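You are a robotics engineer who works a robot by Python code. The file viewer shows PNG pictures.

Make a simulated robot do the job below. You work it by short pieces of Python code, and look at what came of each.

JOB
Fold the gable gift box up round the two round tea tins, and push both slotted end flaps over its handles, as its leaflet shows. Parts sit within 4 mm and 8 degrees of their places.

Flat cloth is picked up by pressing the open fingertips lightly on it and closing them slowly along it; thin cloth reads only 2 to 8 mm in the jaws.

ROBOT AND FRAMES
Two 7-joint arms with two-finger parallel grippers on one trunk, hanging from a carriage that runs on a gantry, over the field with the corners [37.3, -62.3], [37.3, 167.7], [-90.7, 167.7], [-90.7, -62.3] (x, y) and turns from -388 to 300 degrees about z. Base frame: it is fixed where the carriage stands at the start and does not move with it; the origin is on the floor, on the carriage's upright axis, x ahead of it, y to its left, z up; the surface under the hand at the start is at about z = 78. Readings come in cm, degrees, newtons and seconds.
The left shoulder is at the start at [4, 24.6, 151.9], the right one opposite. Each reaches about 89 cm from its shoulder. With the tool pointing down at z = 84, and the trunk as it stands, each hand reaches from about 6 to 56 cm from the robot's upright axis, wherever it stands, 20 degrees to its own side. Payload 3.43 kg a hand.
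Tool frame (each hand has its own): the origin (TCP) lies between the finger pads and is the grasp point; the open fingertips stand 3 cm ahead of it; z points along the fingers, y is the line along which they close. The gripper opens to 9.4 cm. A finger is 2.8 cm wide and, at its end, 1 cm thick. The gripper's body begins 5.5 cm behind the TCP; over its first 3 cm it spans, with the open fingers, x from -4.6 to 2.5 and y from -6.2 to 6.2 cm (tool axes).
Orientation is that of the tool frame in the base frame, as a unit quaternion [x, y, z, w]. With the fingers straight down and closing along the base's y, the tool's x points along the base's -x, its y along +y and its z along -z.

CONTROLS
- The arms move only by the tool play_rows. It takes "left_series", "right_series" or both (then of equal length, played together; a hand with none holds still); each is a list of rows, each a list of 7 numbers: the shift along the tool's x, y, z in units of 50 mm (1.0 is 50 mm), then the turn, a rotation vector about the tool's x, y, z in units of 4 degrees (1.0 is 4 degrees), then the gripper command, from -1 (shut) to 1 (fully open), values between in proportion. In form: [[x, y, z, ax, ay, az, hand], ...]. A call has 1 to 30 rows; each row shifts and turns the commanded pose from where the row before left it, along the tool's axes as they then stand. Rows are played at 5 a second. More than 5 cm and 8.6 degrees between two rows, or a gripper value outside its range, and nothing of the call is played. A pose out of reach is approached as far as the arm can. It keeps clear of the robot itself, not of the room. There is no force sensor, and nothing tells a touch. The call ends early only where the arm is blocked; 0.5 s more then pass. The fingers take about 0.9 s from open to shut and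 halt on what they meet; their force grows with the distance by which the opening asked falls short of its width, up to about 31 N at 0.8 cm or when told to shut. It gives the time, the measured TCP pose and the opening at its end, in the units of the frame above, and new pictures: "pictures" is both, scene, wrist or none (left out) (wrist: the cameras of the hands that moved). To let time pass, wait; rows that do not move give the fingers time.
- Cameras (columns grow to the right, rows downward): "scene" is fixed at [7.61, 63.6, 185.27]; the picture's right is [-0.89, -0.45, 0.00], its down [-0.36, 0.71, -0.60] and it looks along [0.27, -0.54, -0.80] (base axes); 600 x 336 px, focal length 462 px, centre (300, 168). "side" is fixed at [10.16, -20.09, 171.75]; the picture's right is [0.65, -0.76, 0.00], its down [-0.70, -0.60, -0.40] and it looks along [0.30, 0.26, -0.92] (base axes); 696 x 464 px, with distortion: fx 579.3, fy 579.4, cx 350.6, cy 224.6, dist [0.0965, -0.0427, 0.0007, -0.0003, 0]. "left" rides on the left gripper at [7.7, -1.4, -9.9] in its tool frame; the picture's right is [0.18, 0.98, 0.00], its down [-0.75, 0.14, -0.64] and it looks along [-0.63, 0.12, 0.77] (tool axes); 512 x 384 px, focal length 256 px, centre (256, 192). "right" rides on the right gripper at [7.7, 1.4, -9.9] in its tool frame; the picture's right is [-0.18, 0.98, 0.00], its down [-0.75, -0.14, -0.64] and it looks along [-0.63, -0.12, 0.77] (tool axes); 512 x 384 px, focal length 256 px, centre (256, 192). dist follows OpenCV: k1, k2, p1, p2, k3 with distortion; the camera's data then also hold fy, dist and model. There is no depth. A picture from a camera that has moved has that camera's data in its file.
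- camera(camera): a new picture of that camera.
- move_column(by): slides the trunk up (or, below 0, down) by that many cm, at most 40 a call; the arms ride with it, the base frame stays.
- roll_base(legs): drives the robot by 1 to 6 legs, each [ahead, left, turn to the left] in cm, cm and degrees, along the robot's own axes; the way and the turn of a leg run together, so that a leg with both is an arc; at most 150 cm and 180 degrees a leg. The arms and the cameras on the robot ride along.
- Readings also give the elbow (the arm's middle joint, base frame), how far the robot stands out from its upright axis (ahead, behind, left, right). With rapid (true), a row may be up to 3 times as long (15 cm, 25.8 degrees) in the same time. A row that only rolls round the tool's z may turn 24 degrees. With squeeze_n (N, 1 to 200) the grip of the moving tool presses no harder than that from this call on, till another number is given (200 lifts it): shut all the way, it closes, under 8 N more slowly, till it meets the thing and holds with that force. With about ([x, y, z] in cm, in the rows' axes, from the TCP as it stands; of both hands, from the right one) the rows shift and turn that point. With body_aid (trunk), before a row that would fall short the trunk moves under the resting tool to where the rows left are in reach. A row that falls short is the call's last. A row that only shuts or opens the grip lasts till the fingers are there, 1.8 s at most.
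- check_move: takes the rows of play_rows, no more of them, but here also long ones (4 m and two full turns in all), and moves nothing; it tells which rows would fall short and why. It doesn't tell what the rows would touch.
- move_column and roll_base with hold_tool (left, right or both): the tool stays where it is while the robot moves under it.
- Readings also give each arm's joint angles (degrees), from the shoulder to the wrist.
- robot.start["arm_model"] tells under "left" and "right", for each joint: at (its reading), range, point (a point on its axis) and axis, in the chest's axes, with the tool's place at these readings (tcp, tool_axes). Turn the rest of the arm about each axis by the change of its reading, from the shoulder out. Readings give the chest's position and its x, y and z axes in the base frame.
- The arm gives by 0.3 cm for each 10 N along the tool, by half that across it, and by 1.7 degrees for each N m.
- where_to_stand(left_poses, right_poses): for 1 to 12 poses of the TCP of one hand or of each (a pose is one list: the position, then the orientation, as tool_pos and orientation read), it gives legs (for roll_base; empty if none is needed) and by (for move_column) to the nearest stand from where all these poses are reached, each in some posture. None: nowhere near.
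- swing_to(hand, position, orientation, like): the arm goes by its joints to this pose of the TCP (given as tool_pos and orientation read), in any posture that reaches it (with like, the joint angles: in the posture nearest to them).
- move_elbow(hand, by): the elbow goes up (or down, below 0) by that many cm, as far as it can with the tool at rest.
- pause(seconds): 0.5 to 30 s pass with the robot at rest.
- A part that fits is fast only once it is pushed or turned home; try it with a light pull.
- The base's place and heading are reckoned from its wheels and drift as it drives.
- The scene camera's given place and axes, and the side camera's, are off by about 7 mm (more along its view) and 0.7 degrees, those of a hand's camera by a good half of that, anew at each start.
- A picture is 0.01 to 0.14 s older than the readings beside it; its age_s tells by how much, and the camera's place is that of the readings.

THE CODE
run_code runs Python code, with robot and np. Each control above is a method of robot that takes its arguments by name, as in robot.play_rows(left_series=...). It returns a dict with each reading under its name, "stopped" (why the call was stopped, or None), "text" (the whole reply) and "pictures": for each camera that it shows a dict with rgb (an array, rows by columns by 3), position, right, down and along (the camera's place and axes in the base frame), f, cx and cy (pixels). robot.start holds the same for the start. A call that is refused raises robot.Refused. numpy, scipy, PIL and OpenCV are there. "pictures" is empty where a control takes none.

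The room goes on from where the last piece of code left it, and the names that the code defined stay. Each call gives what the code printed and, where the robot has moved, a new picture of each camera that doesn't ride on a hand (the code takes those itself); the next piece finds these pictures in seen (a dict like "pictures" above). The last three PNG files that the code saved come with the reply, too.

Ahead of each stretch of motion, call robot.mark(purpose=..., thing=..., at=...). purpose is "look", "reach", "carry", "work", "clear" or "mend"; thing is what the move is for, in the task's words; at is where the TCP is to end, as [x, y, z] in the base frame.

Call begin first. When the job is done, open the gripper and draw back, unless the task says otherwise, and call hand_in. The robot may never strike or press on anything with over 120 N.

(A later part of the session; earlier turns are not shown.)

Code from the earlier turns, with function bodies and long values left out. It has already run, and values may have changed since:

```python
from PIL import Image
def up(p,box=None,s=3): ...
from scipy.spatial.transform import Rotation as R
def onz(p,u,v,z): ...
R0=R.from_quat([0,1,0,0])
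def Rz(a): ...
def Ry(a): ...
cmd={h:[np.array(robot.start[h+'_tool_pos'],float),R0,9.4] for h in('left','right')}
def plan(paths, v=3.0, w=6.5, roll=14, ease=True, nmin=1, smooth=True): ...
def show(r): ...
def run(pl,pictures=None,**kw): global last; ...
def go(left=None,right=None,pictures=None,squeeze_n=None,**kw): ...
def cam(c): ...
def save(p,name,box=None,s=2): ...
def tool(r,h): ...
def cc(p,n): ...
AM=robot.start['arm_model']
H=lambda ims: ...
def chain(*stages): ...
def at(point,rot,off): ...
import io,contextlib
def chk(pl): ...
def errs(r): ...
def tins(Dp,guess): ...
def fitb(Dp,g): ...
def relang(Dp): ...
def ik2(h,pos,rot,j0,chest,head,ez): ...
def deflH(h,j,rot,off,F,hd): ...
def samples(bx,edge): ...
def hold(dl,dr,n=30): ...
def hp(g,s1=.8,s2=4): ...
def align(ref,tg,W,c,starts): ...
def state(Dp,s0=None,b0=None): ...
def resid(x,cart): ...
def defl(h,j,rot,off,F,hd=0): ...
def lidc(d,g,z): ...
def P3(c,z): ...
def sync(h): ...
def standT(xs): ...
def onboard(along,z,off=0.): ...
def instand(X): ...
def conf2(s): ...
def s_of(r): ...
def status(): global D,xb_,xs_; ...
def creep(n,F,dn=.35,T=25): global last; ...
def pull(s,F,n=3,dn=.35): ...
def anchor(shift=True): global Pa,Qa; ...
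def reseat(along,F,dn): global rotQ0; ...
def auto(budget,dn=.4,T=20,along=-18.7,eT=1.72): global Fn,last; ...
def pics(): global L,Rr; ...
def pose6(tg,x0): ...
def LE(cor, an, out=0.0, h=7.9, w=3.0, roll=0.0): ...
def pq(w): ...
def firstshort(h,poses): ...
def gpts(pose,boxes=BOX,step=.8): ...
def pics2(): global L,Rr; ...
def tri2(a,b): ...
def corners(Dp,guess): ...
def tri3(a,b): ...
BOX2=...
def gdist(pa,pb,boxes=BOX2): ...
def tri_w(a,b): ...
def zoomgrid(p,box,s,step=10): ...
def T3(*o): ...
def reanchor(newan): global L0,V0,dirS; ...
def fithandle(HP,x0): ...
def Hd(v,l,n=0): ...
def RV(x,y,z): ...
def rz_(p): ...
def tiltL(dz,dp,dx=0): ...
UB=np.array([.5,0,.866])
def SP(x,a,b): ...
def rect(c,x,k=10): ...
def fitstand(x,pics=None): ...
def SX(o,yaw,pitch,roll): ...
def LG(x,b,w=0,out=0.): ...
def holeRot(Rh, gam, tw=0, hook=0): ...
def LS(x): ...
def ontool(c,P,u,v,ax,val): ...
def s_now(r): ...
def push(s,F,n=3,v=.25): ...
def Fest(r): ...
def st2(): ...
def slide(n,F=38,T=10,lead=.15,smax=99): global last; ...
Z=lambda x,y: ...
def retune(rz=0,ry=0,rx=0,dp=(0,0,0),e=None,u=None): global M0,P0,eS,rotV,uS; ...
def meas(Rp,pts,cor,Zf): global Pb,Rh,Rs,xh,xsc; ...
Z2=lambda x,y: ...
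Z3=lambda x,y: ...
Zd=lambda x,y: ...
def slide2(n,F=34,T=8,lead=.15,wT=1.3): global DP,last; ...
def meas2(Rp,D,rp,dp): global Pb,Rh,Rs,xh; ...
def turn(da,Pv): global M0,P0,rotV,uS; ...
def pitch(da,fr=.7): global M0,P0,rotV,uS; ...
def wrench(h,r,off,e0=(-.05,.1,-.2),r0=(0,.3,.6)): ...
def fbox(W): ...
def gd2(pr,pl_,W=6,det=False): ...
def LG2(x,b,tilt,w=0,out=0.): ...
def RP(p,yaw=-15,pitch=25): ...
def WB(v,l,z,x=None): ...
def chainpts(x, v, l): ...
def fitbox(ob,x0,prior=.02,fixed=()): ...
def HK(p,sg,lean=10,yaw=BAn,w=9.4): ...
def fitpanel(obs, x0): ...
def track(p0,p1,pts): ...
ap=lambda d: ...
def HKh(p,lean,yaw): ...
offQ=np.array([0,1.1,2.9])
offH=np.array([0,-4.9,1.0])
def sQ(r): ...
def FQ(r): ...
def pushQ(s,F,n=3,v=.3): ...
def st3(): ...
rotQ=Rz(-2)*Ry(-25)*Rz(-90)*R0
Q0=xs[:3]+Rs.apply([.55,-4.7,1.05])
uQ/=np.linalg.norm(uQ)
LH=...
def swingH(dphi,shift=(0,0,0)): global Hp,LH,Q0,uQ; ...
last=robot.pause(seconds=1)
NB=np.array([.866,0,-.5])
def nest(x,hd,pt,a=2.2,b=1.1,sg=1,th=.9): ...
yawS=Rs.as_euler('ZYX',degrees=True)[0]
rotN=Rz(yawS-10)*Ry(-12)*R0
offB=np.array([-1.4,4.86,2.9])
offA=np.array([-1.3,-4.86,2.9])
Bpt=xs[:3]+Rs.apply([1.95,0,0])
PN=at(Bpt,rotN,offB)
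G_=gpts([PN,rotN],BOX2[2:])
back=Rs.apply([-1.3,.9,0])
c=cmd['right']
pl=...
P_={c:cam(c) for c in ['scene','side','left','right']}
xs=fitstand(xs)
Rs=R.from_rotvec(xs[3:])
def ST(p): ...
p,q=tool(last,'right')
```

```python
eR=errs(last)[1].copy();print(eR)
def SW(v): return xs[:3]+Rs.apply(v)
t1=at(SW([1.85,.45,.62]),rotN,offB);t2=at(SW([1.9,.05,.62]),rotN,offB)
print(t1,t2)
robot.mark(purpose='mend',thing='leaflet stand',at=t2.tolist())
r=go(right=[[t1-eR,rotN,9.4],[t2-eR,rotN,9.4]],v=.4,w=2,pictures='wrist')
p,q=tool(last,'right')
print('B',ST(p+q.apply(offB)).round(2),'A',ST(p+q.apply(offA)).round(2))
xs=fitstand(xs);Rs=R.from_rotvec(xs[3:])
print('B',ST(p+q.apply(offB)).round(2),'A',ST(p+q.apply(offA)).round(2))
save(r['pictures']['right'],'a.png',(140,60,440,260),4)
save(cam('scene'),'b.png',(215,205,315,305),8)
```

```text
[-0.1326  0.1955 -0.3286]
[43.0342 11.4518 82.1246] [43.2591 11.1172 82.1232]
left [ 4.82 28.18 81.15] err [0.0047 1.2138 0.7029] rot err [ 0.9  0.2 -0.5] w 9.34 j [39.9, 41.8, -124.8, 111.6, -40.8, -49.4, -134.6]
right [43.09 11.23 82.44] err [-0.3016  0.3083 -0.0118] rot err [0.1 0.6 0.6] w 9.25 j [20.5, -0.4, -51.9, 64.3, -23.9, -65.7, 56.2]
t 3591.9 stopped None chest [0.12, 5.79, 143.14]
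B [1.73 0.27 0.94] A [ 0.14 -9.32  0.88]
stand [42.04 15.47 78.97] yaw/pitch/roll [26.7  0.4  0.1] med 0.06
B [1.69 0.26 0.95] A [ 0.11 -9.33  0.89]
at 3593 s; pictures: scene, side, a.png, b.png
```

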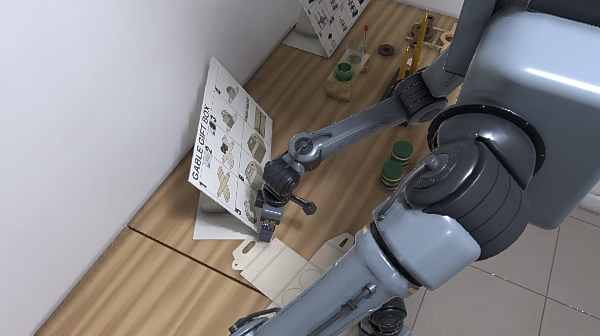

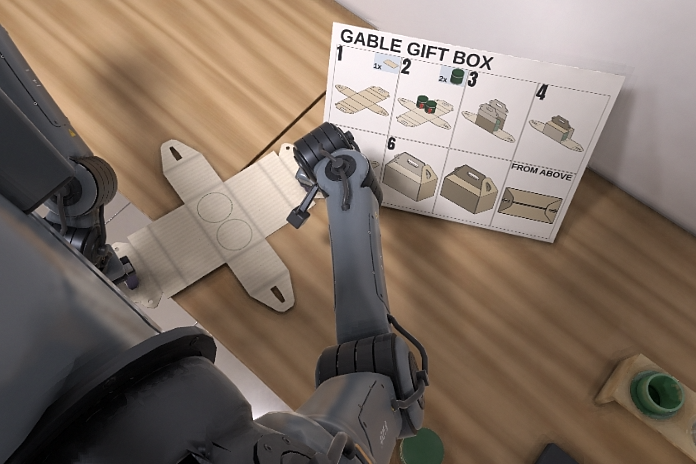

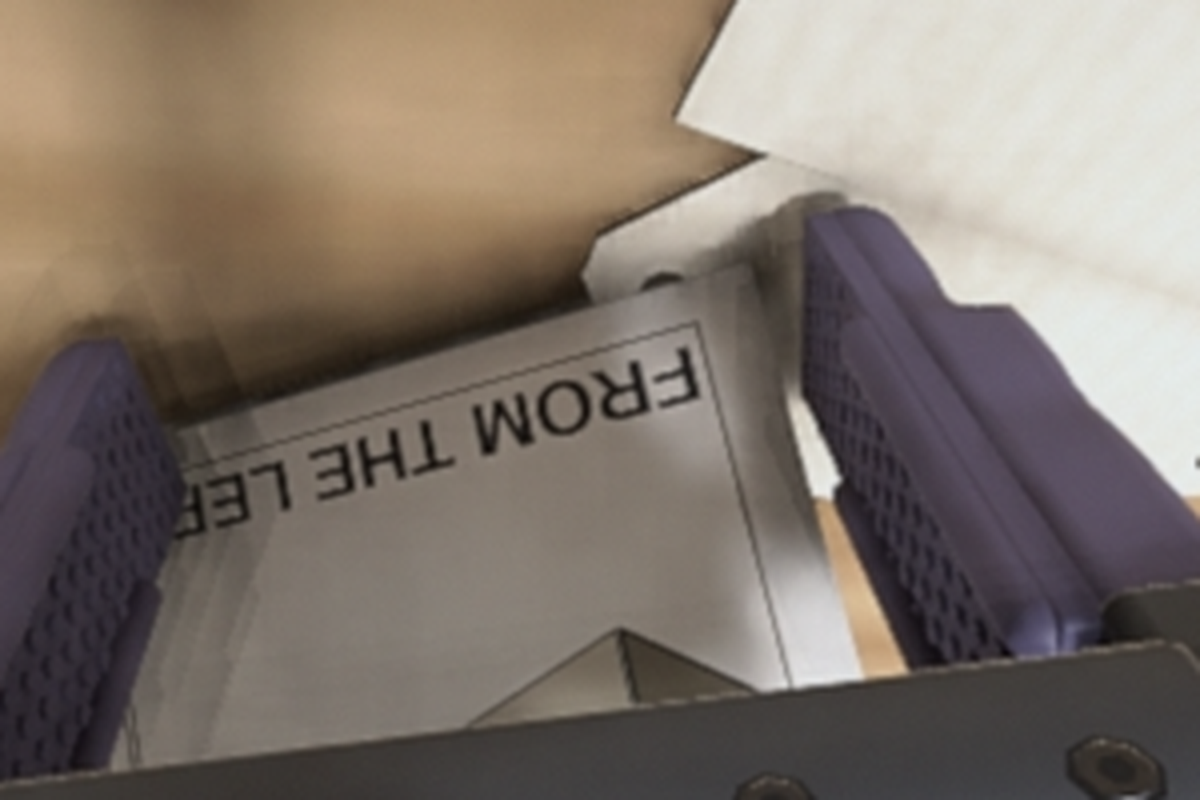

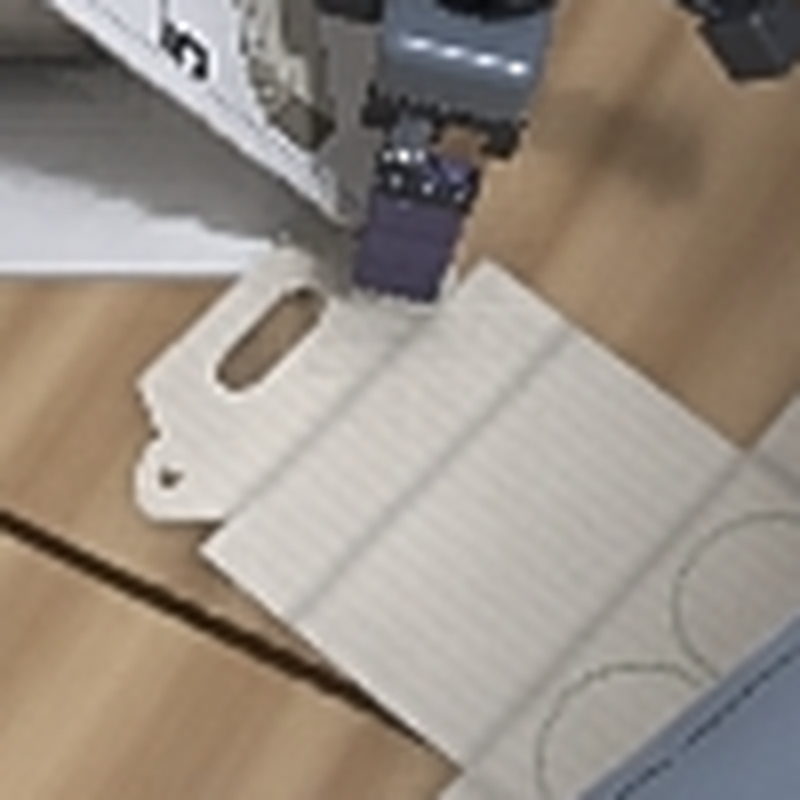

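```python
def pushQ(s,F,n=3,v=.3,zo=0.):
    dl=defl('left',last['left_joint angles'],LH[1],offH,F*uQ);dr=defl('right',last['right_joint angles'],rotQ,offQ,-F*uQ+[0,0,.1*F])
    a=[LH[0]-dl[0],R.from_rotvec(-np.radians(dl[2]))*LH[1],9.4];b=[at(Q0+s*uQ+[0,0,zo],rotQ,offQ)-dr[0],R.from_rotvec(-np.radians(dr[2]))*rotQ,9.4]
    pl=plan({'left':[a],'right':[b]},v=v,w=1.,nmin=n,ease=False)
    with contextlib.redirect_stdout(io.StringIO()) as o: r=run(pl)
    if r['stopped']: print(r['stopped']);sync('left');sync('right')
    return r
def nest():
    global xs,Rs
    xs=fitstand(xs);Rs=R.from_rotvec(xs[3:]);p,q=tool(last,'right')
    print('B',ST(p+q.apply(offB)).round(2),'A',ST(p+q.apply(offA)).round(2),'tip z',(p+q.apply([1.4,4.9,3]))[2].round(2),'w',last['right_gripper_width'])
p,q=tool(last,'right');pl_,ql=tool(last,'left')
ear=SW([.3,-2.0,.6]);rotQ=rotN;offQ=q.inv().apply(ear-p);print(offQ)
Q0=ear+[0,0,-.2];Hp=pl_+ql.apply(offH);LH=[cmd['left'][0].copy(),cmd['left'][1]];eH=errs(last)[0].copy()
uQ=ear-Hp;uQ[2]=0;uQ/=np.linalg.norm(uQ);print(uQ,np.degrees(np.arctan2(uQ[1],uQ[0])))
robot.mark(purpose='mend',thing='box blank caught in the leaflet stand',at=(p+3*uQ).tolist())
for s,F in [(.3,0),(.5,8),(.6,16)]:
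    pushQ(s,F,n=4);st3()
nest()
save(cam('right'),'a.png',(140,60,440,260),4)
save(cam('scene'),'b.png',(215,205,315,305),8)
```

```text
[-0.3253  2.4127  3.017 ]
[ 0.9314 -0.3641  0.    ] -21.35319943318786
t 3594 s -0.04 F 7 eL [-0.02  0.01  0.  ] eR [-0.24  0.23 -0.13] Q [43.2 13.9 79.2] H [ 9.3 27.1 79.2] w 9.34
t 3595 s 0.87 F 8 eL [ 0.04 -0.03  0.17] eR [-0.29  0.27 -0.03] Q [43.7 13.8 79.4] H [ 9.  27.3 79.4] w 9.35
t 3596 s 1.02 F 16 eL [ 0.34 -0.2   0.09] eR [-0.58  0.53 -0.07] Q [43.9 13.9 79.4] H [ 8.9 27.3 79.3] w 9.38
stand [41.97 15.52 78.97] yaw/pitch/roll [26.9  0.4  0.1] med 0.05
B [ 2.4  -0.1   0.76] A [ 0.54 -9.64  0.74] tip z 79.04 w 9.33
at 3597 s; pictures: scene, side, a.png, b.png
```

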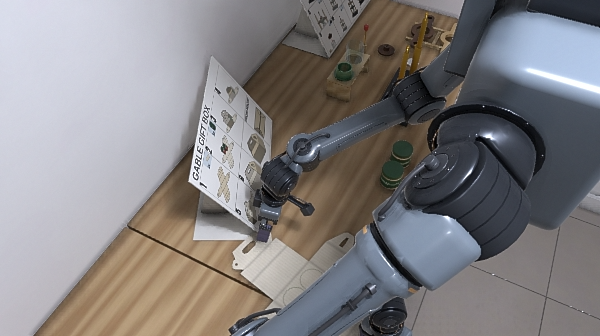

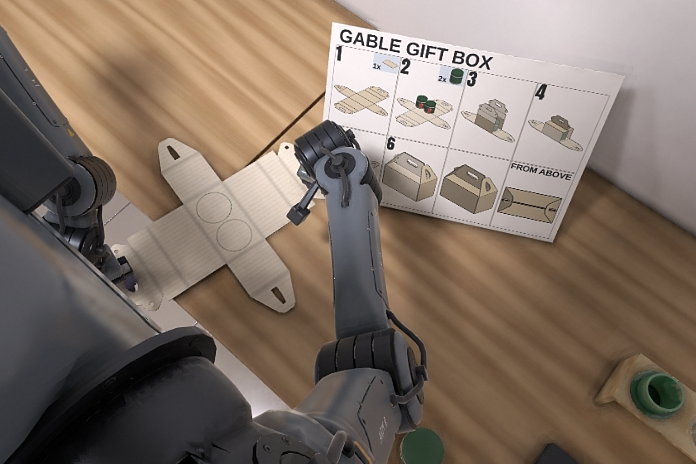

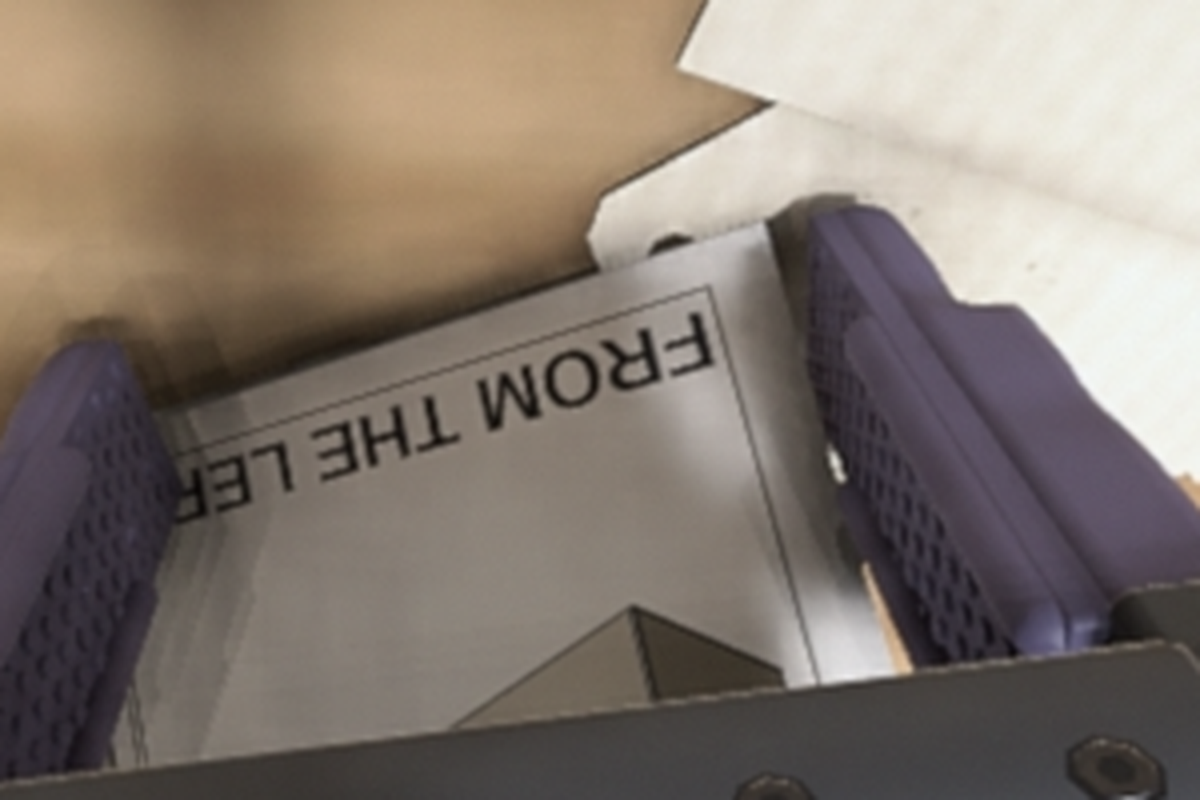

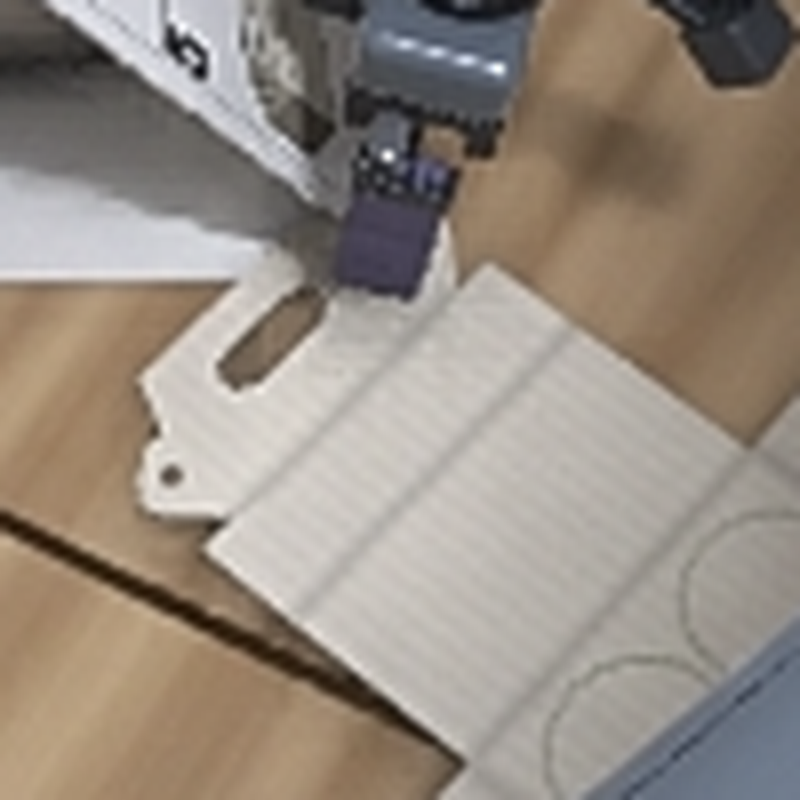

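```python
for F in [24,32,40,45]:
    pushQ(.6,F,n=4);st3()
nest()
def creep(T,F,dt=2.,sub=.42):
    t0=last['time']
    while last['time']-t0<T:
        s=sQ(last)-sub; f=FQ(last)
        r=pushQ(s+np.clip((F-f)*.03,-.3,.15),F,n=int(dt*5))
        if r['stopped'] or FQ(last)<.5*F: st3();return False
    st3();return True
save(cam('right'),'a.png',(140,60,440,260),4)
save(cam('scene'),'b.png',(215,205,315,305),8)
```

```text
t 3601 s 1.01 F 22 eL [ 0.77 -0.47  0.09] eR [-0.82  0.65 -0.14] Q [44.  13.9 79.3] H [ 9.  27.2 79.4] w 9.38
t 3602 s 1.11 F 29 eL [ 1.11 -0.61  0.04] eR [-1.09  0.78 -0.17] Q [44.  13.9 79.4] H [ 9.  27.2 79.3] w 9.39
t 3603 s 1.15 F 36 eL [ 1.54 -0.51  0.11] eR [-1.42  0.89 -0.22] Q [44.  13.9 79.4] H [ 9.  27.5 79.4] w 9.39
t 3604 s 1.23 F 40 eL [ 1.75 -0.6   0.05] eR [-1.59  0.89 -0.16] Q [44.1 13.8 79.4] H [ 9.  27.6 79.4] w 9.39
stand [41.97 15.48 78.97] yaw/pitch/roll [26.9  0.4  0.1] med 0.06
B [ 2.58 -0.27  0.81] A [ 0.57 -9.78  0.83] tip z 79.07 w 9.38
at 3605 s; pictures: scene, side, a.png, b.png
```

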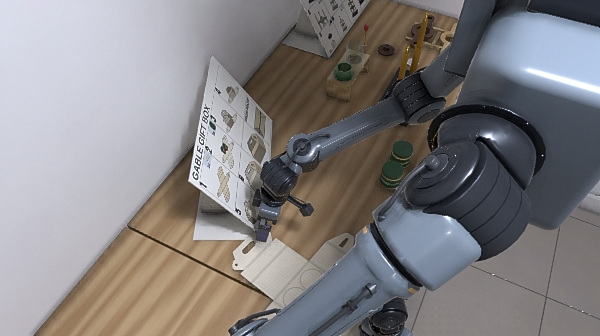

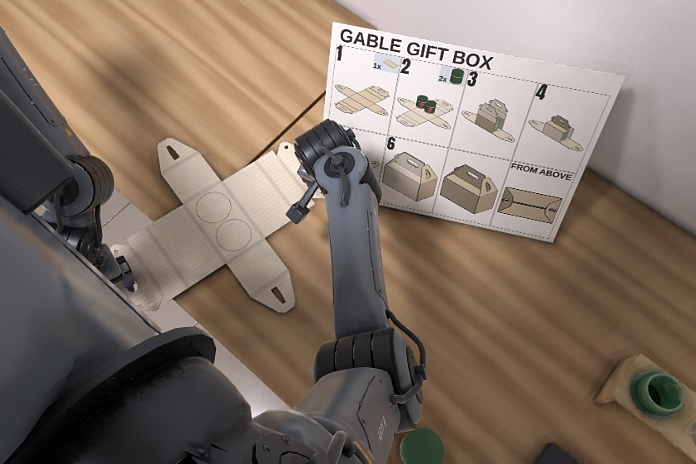

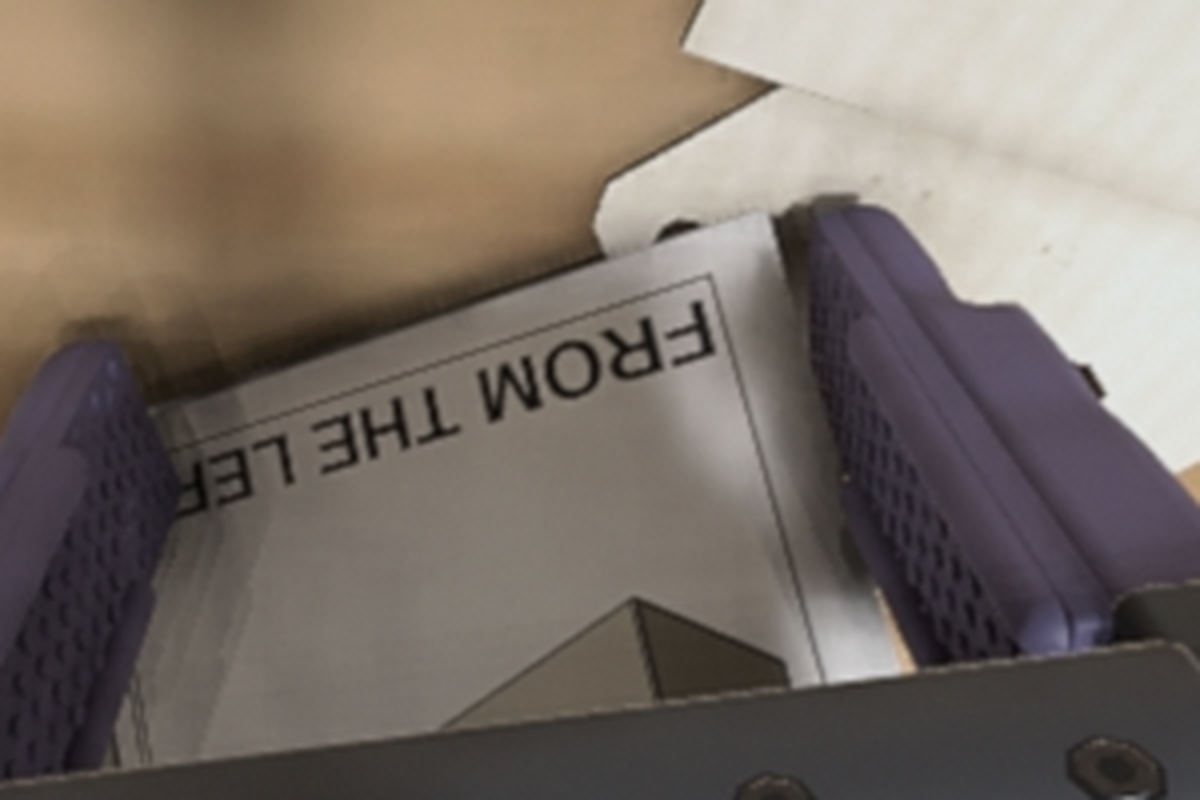

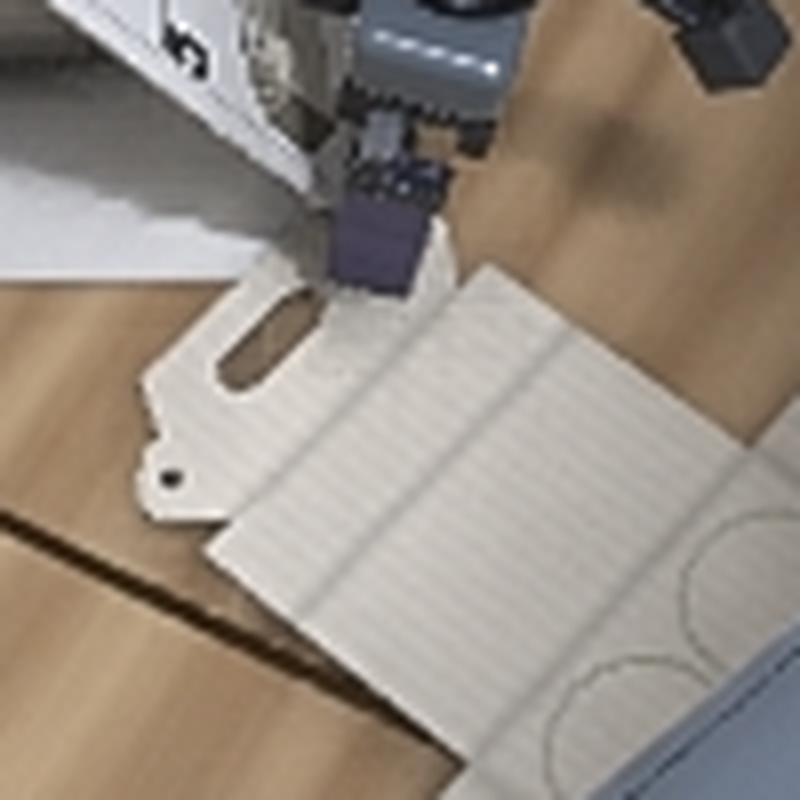

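```python
sL=0.
def pullL(sl,F,n=3,v=.3,s=.6):
    dl=defl('left',last['left_joint angles'],LH[1],offH,F*uQ);dr=defl('right',last['right_joint angles'],rotQ,offQ,-F*uQ+[0,0,.1*F])
    a=[LH[0]-sl*uQ-dl[0],R.from_rotvec(-np.radians(dl[2]))*LH[1],9.4];b=[at(Q0+s*uQ,rotQ,offQ)-dr[0],R.from_rotvec(-np.radians(dr[2]))*rotQ,9.4]
    pl=plan({'left':[a],'right':[b]},v=v,w=1.,nmin=n,ease=False)
    with contextlib.redirect_stdout(io.StringIO()) as o: r=run(pl)
    if r['stopped']: print(r['stopped']);sync('left');sync('right')
    return r
def creep(T,F,dt=2.,every=5):
    global sL
    t0=last['time'];i=0
    while last['time']-t0<T:
        f=FQ(last);sL+=np.clip((F-f)*.03,-.2,.15)
        r=pullL(sL,F,n=int(dt*5));i+=1
        if r['stopped'] or FQ(last)<.6*F: print('drop');st3();return False
        if i%every==0: st3()
    return True
creep(40,48,every=2);print(sL);nest()
save(cam('right'),'a.png',(140,60,440,260),4)
save(cam('scene'),'b.png',(215,205,315,305),8)
```

```text
t 3613 s 1.39 F 42 eL [ 2.02 -0.83 -0.01] eR [-1.62  1.06 -0.14] Q [44.2 13.9 79.5] H [ 8.9 27.5 79.4] w 9.39
t 3617 s 1.51 F 42 eL [ 2.2  -0.83  0.08] eR [-1.62  1.04 -0.12] Q [44.1 13.9 79.5] H [ 8.8 27.6 79.5] w 9.39
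t 3621 s 1.57 F 44 eL [ 2.25 -1.    0.2 ] eR [-1.76  0.94  0.03] Q [44.  13.8 79.6] H [ 8.6 27.6 79.6] w 9.39
t 3626 s 1.43 F 46 eL [ 2.51 -0.99  0.17] eR [-1.8   1.09 -0.08] Q [43.9 13.9 79.5] H [ 8.7 27.6 79.5] w 9.39
t 3630 s 1.56 F 47 eL [ 2.43 -0.97  0.21] eR [-1.83  1.11 -0.08] Q [43.9 13.9 79.5] H [ 8.5 27.7 79.6] w 9.39
t 3634 s 1.69 F 47 eL [ 2.33 -1.03  0.18] eR [-1.83  1.12 -0.08] Q [43.9 14.  79.5] H [ 8.4 27.7 79.5] w 9.39
t 3638 s 1.65 F 47 eL [ 2.44 -0.99  0.23] eR [-1.83  1.14 -0.08] Q [43.9 14.  79.5] H [ 8.4 27.7 79.6] w 9.39
t 3642 s 1.79 F 47 eL [ 2.36 -0.94  0.2 ] eR [-1.83  1.14 -0.08] Q [43.9 14.  79.5] H [ 8.3 27.8 79.6] w 9.39
1.348902060998118
stand [41.69 15.42 78.96] yaw/pitch/roll [27.4  0.4  0.1] med 0.05
B [ 2.82 -0.16  0.96] A [ 0.63 -9.63  0.97] tip z 79.23 w 9.38
at 3645 s; pictures: scene, side, a.png, b.png
```

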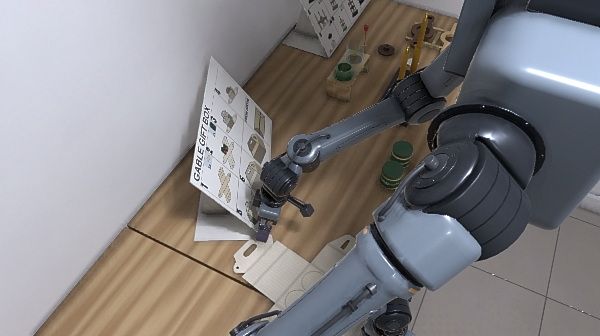

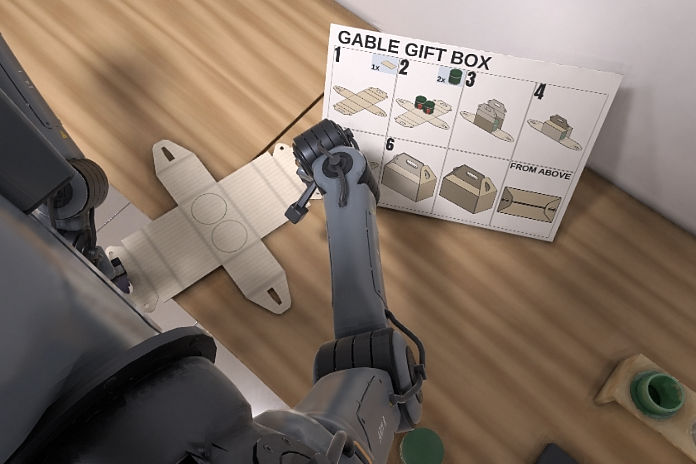

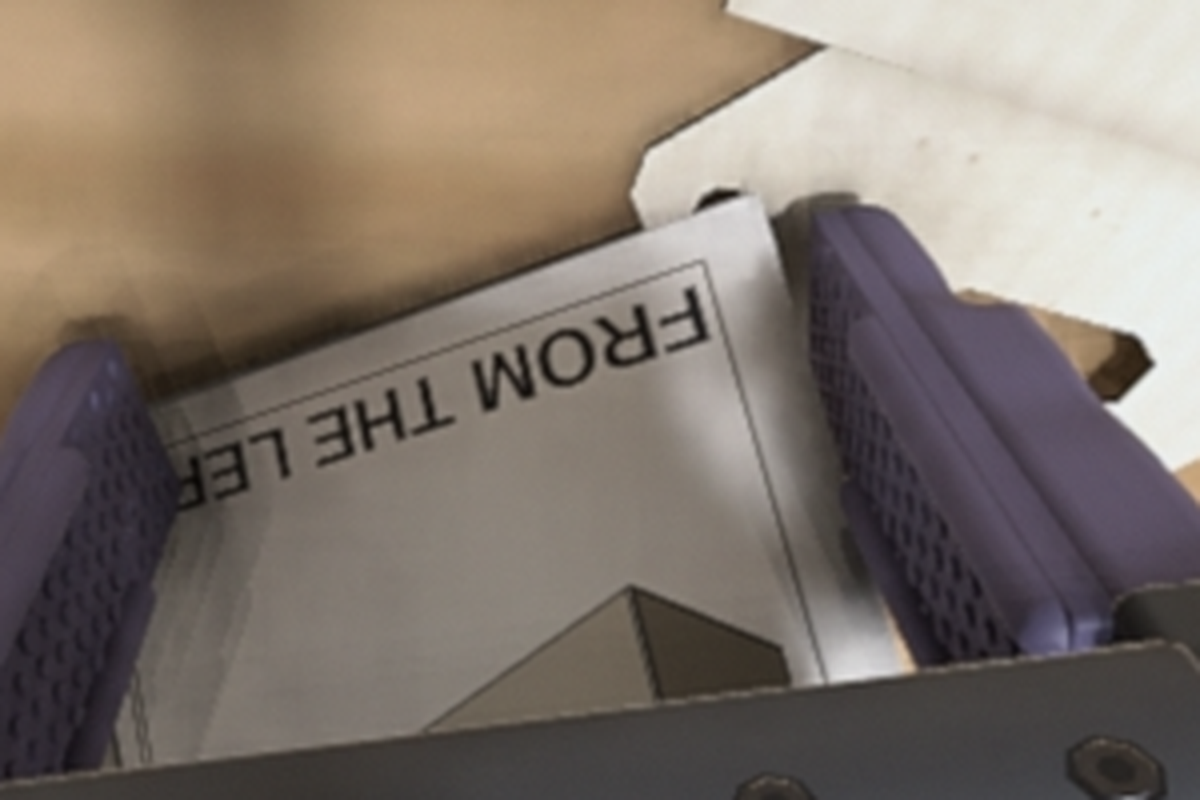

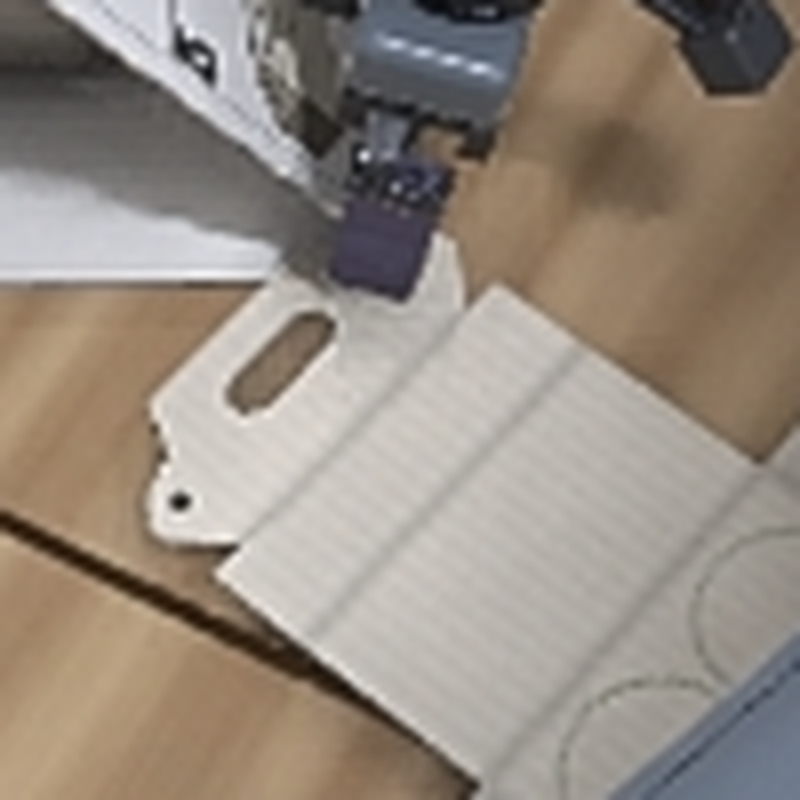

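```python
creep(50,48,every=3);print(sL);nest()
save(cam('right'),'a.png',(140,20,440,220),4)
save(cam('scene'),'b.png',(215,205,315,305),8)
```

```text
t 3655 s 2.22 F 45 eL [ 2.18 -0.8   0.18] eR [-1.72  1.2  -0.05] Q [44.1 14.  79.5] H [ 8.  28.  79.6] w 9.39
t 3661 s 2.67 F 44 eL [ 2.09 -0.81  0.24] eR [-1.68  1.19 -0.07] Q [44.1 14.  79.5] H [ 7.6 28.1 79.6] w 9.39
t 3668 s 2.86 F 44 eL [ 2.23 -0.88  0.45] eR [-1.67  1.16 -0.07] Q [44.1 14.  79.5] H [ 7.4 28.1 79.8] w 9.39
drop
t 3674 s 7.25 F 3 eL [ 0.35 -0.36  0.61] eR [0.   0.27 0.08] Q [45.9 13.1 79.7] H [ 5.1 28.7 79.8] w 9.34
2.4680263309149186
stand [43.92 14.77 78.97] yaw/pitch/roll [23.1  0.4  0.1] med 0.05
B [ 2.65 -0.07  1.15] A [ 0.76 -9.6   1.06] tip z 79.37 w 9.23
at 3674 s; pictures: scene, side, a.png, b.png
```

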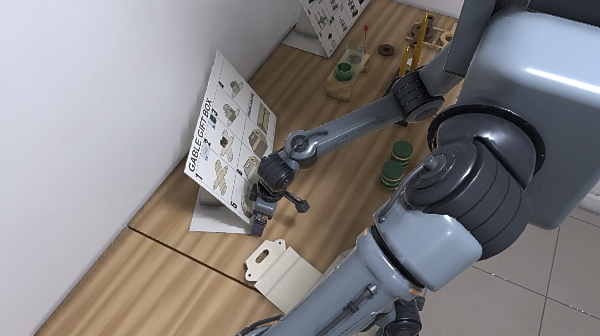

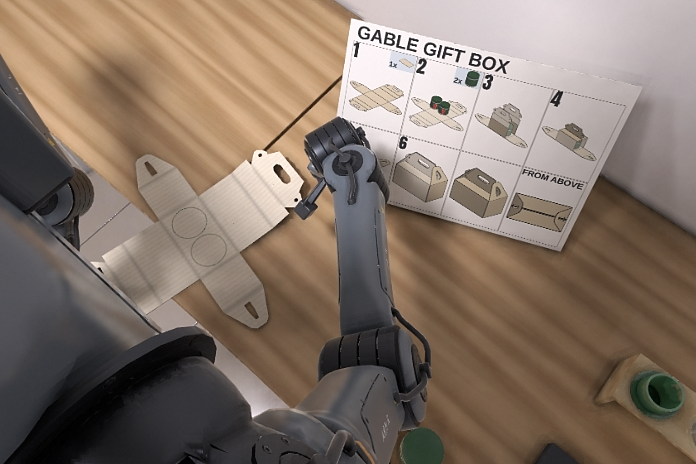

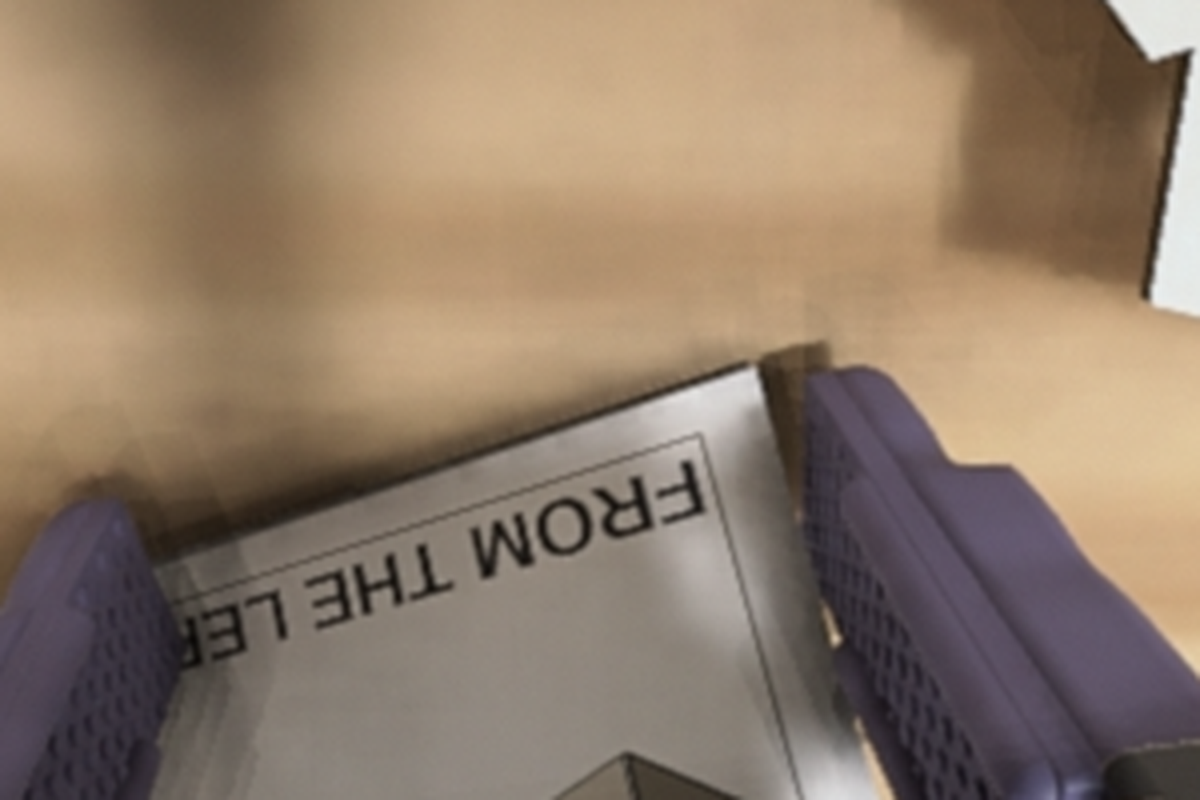

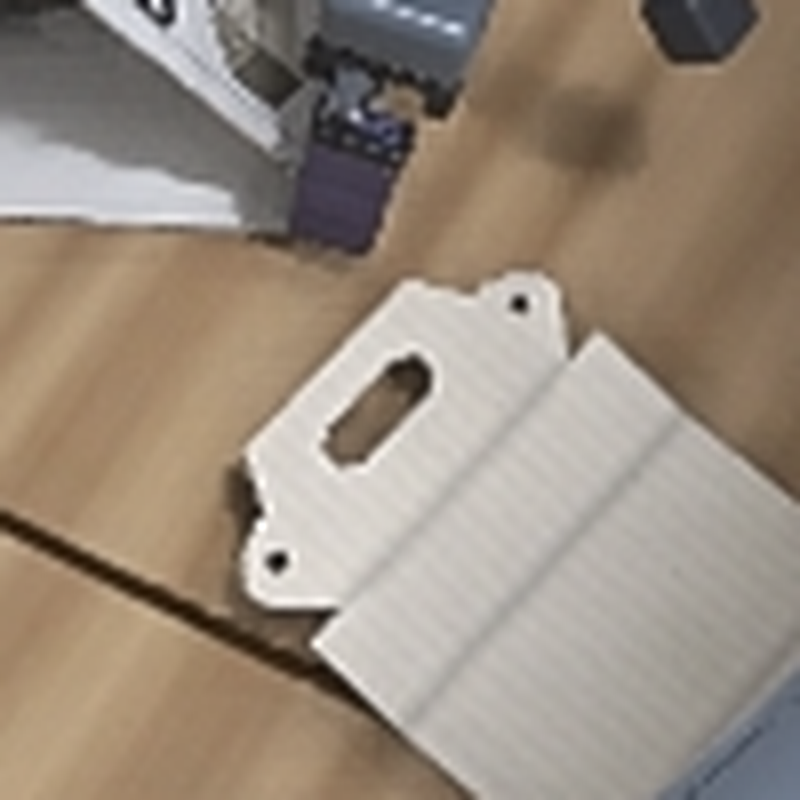

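```python
P_={c:cam(c) for c in ['scene','side','left','right']}
save(P_['side'],'a.png',(40,110,360,370),4)
Image.fromarray(H([np.array(up(P_['left'],None,1.6)),np.array(up(P_['right'],None,1.6))])).save('c.png')
show(last)
```

```text
left [ 0.77 29.89 81.95] err [0.3578 0.8514 1.3116] rot err [ 1.1  0.4 -0.5] w 9.34 j [38.3, 43.1, -127.7, 113.3, -39.9, -51.2, -136.3]
right [45.48 10.55 82.57] err [0.0044 0.2744 0.0801] rot err [0.3 0.5 0.3] w 9.23 j [21.8, -0.9, -51.1, 62.0, -20.5, -64.6, 57.4]
t 3674.2 stopped None chest [0.11, 5.81, 143.14]
at 3674 s; pictures: a.png, c.png
```

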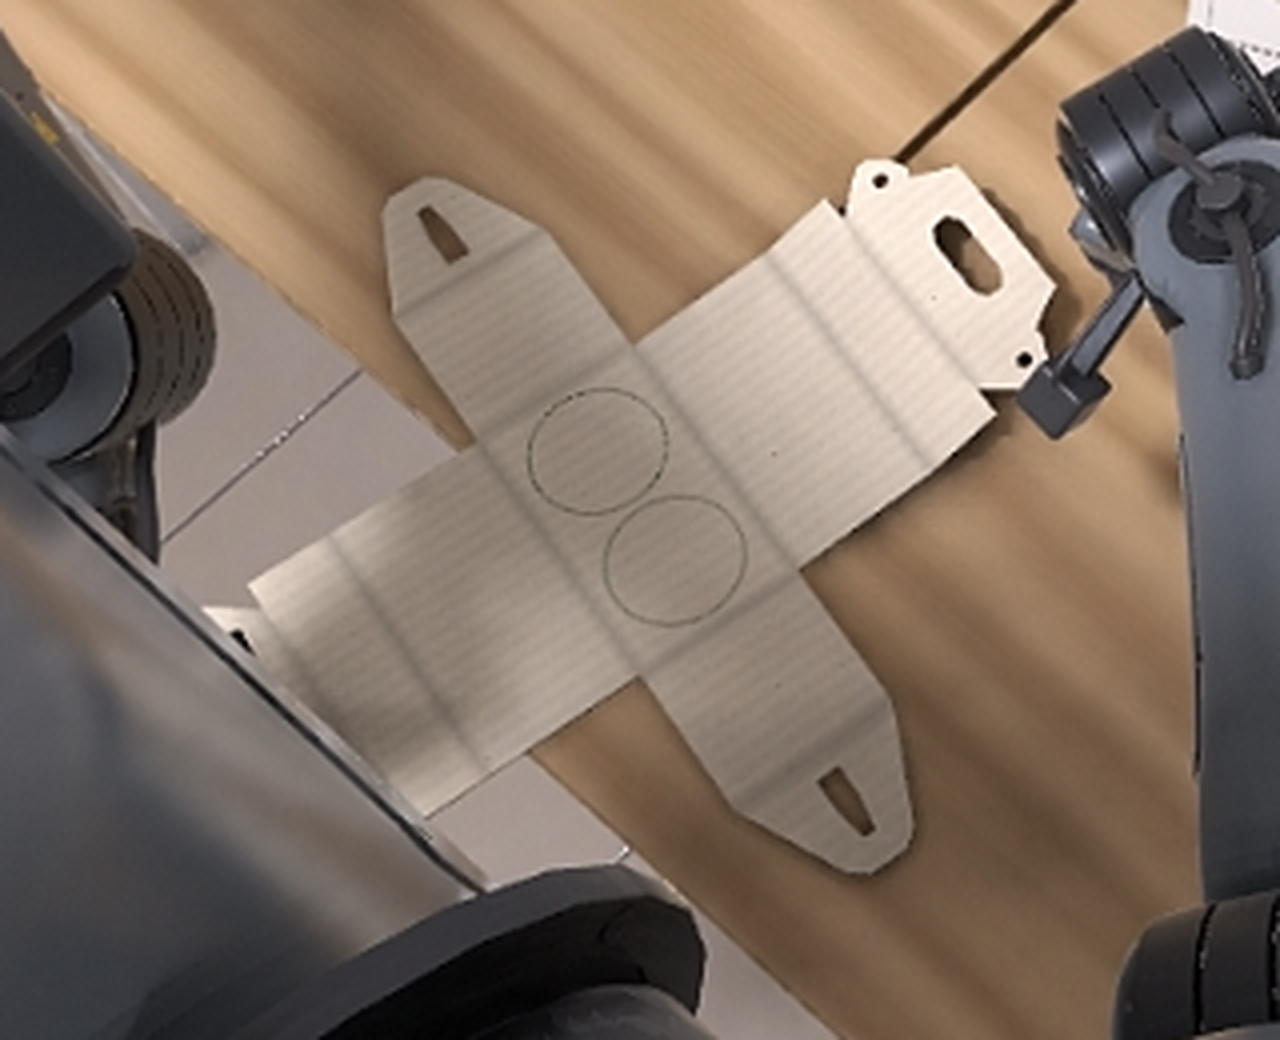

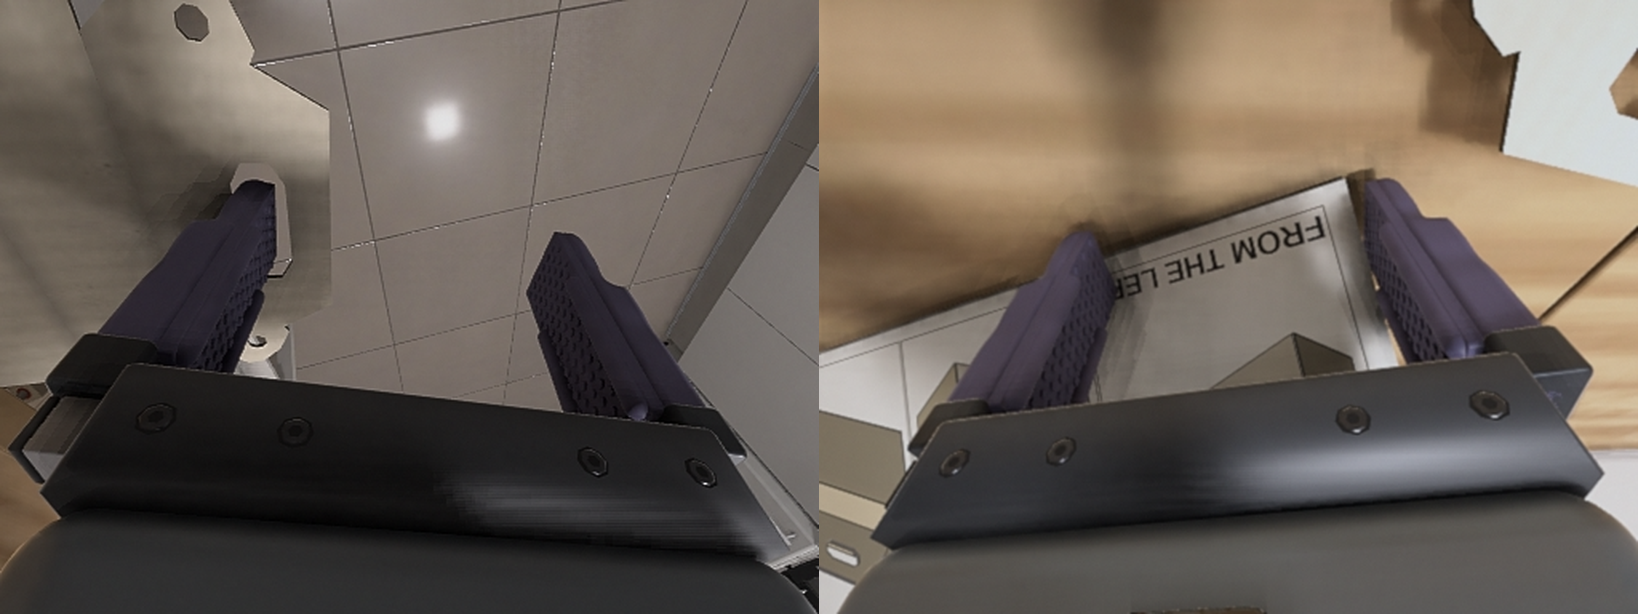

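```python
save(P_['scene'],'a.png',(220,220,400,336),7)
save(P_['left'],'b.png',(0,0,260,280),4)
cS=cc(P_['side'],'side')
pts=[(3.87,6.78,638,343),(3.87,-6.78,801,570),(-3.87,6.78,474,445),(-3.87,-6.78,640,677),(14.75,6.78,826,199),(14.75,-6.78,996,412),(11.1,6.78,765,252),(11.1,-6.78,935,470),(20.35,3.85,955,168),(20.35,-3.85,1056,286),(17.2,5.6,880,181),(17.2,-5.6,1024,359),(-14.75,6.78,250,585),(-14.75,-6.78,428,818),(3.87,14.1,548,232),(-3.87,14.1,394,318),(3.87,-14.1,890,700),(-3.87,-14.1,733,805)]
obS=[(cS,v,l,40+u/4,110+w/4) for v,l,u,w in pts]
X=fitbox(obS,[20,23,78.3,0,0,-.2]+[0]*10)
print(np.round([onz(cS,40+u/4,110+w/4,78.3) for v,l,u,w in pts[:4]],2))
print(AM['left']['range'],AM['right']['range'])
print(last['text'])
```

```text
base [22.38 25.08 78.27] ypr [-12.    2.   -0.4] far [ 9. 13. -7.] near [  8. -33.  -0.] left [2. 0.] right [2. 0.] max res 2.6
[[27.84 30.8  78.3 ]
 [24.85 17.56 78.3 ]
 [19.76 32.53 78.3 ]
 [17.07 19.25 78.3 ]]
[[-66.0, 170.0], [-23.0, 147.0], [-147.0, 147.0], [2.0, 144.0], [-84.0, 84.0], [-115.0, 115.0], [-172.0, 172.0]] [[-66.0, 170.0], [-23.0, 147.0], [-147.0, 147.0], [2.0, 144.0], [-84.0, 84.0], [-115.0, 115.0], [-172.0, 172.0]]
time: 3674.2
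left_tool_pos: [0.77, 29.89, 81.95]
left_orientation: [-0.593, 0.795, 0.112, -0.059]
left_gripper_width: 9.34
left_joint angles: [38.3, 43.1, -127.7, 113.3, -39.9, -51.2, -136.3]
left_elbow: [19.33, 51.76, 121.12]
right_tool_pos: [45.48, 10.55, 82.57]
right_orientation: [-0.108, 0.988, 0.016, 0.112]
right_gripper_width: 9.23
right_joint angles: [21.8, -0.9, -51.1, 62.0, -20.5, -64.6, 57.4]
right_elbow: [18.62, -15.76, 112.57]
left joints allow a turn about the tool's z of: [50.0, -360.0]
right joints allow a turn about the tool's z of: [70.0, -330.0]
trunk travel left (down, up): [-66.5, 11.6]
robot x, y, heading: [0.51, 5.89, -0.1]
stands out: [48.5, 9.4, 54.1, 31.6]
chest position: [0.11, 5.81, 143.14]
chest axes: [[1.0, -0.0028, -0.0001], [0.0028, 1.0, 0.0], [0.0001, 0.0, 1.0]]
at 3674 s; pictures: a.png, b.png
```

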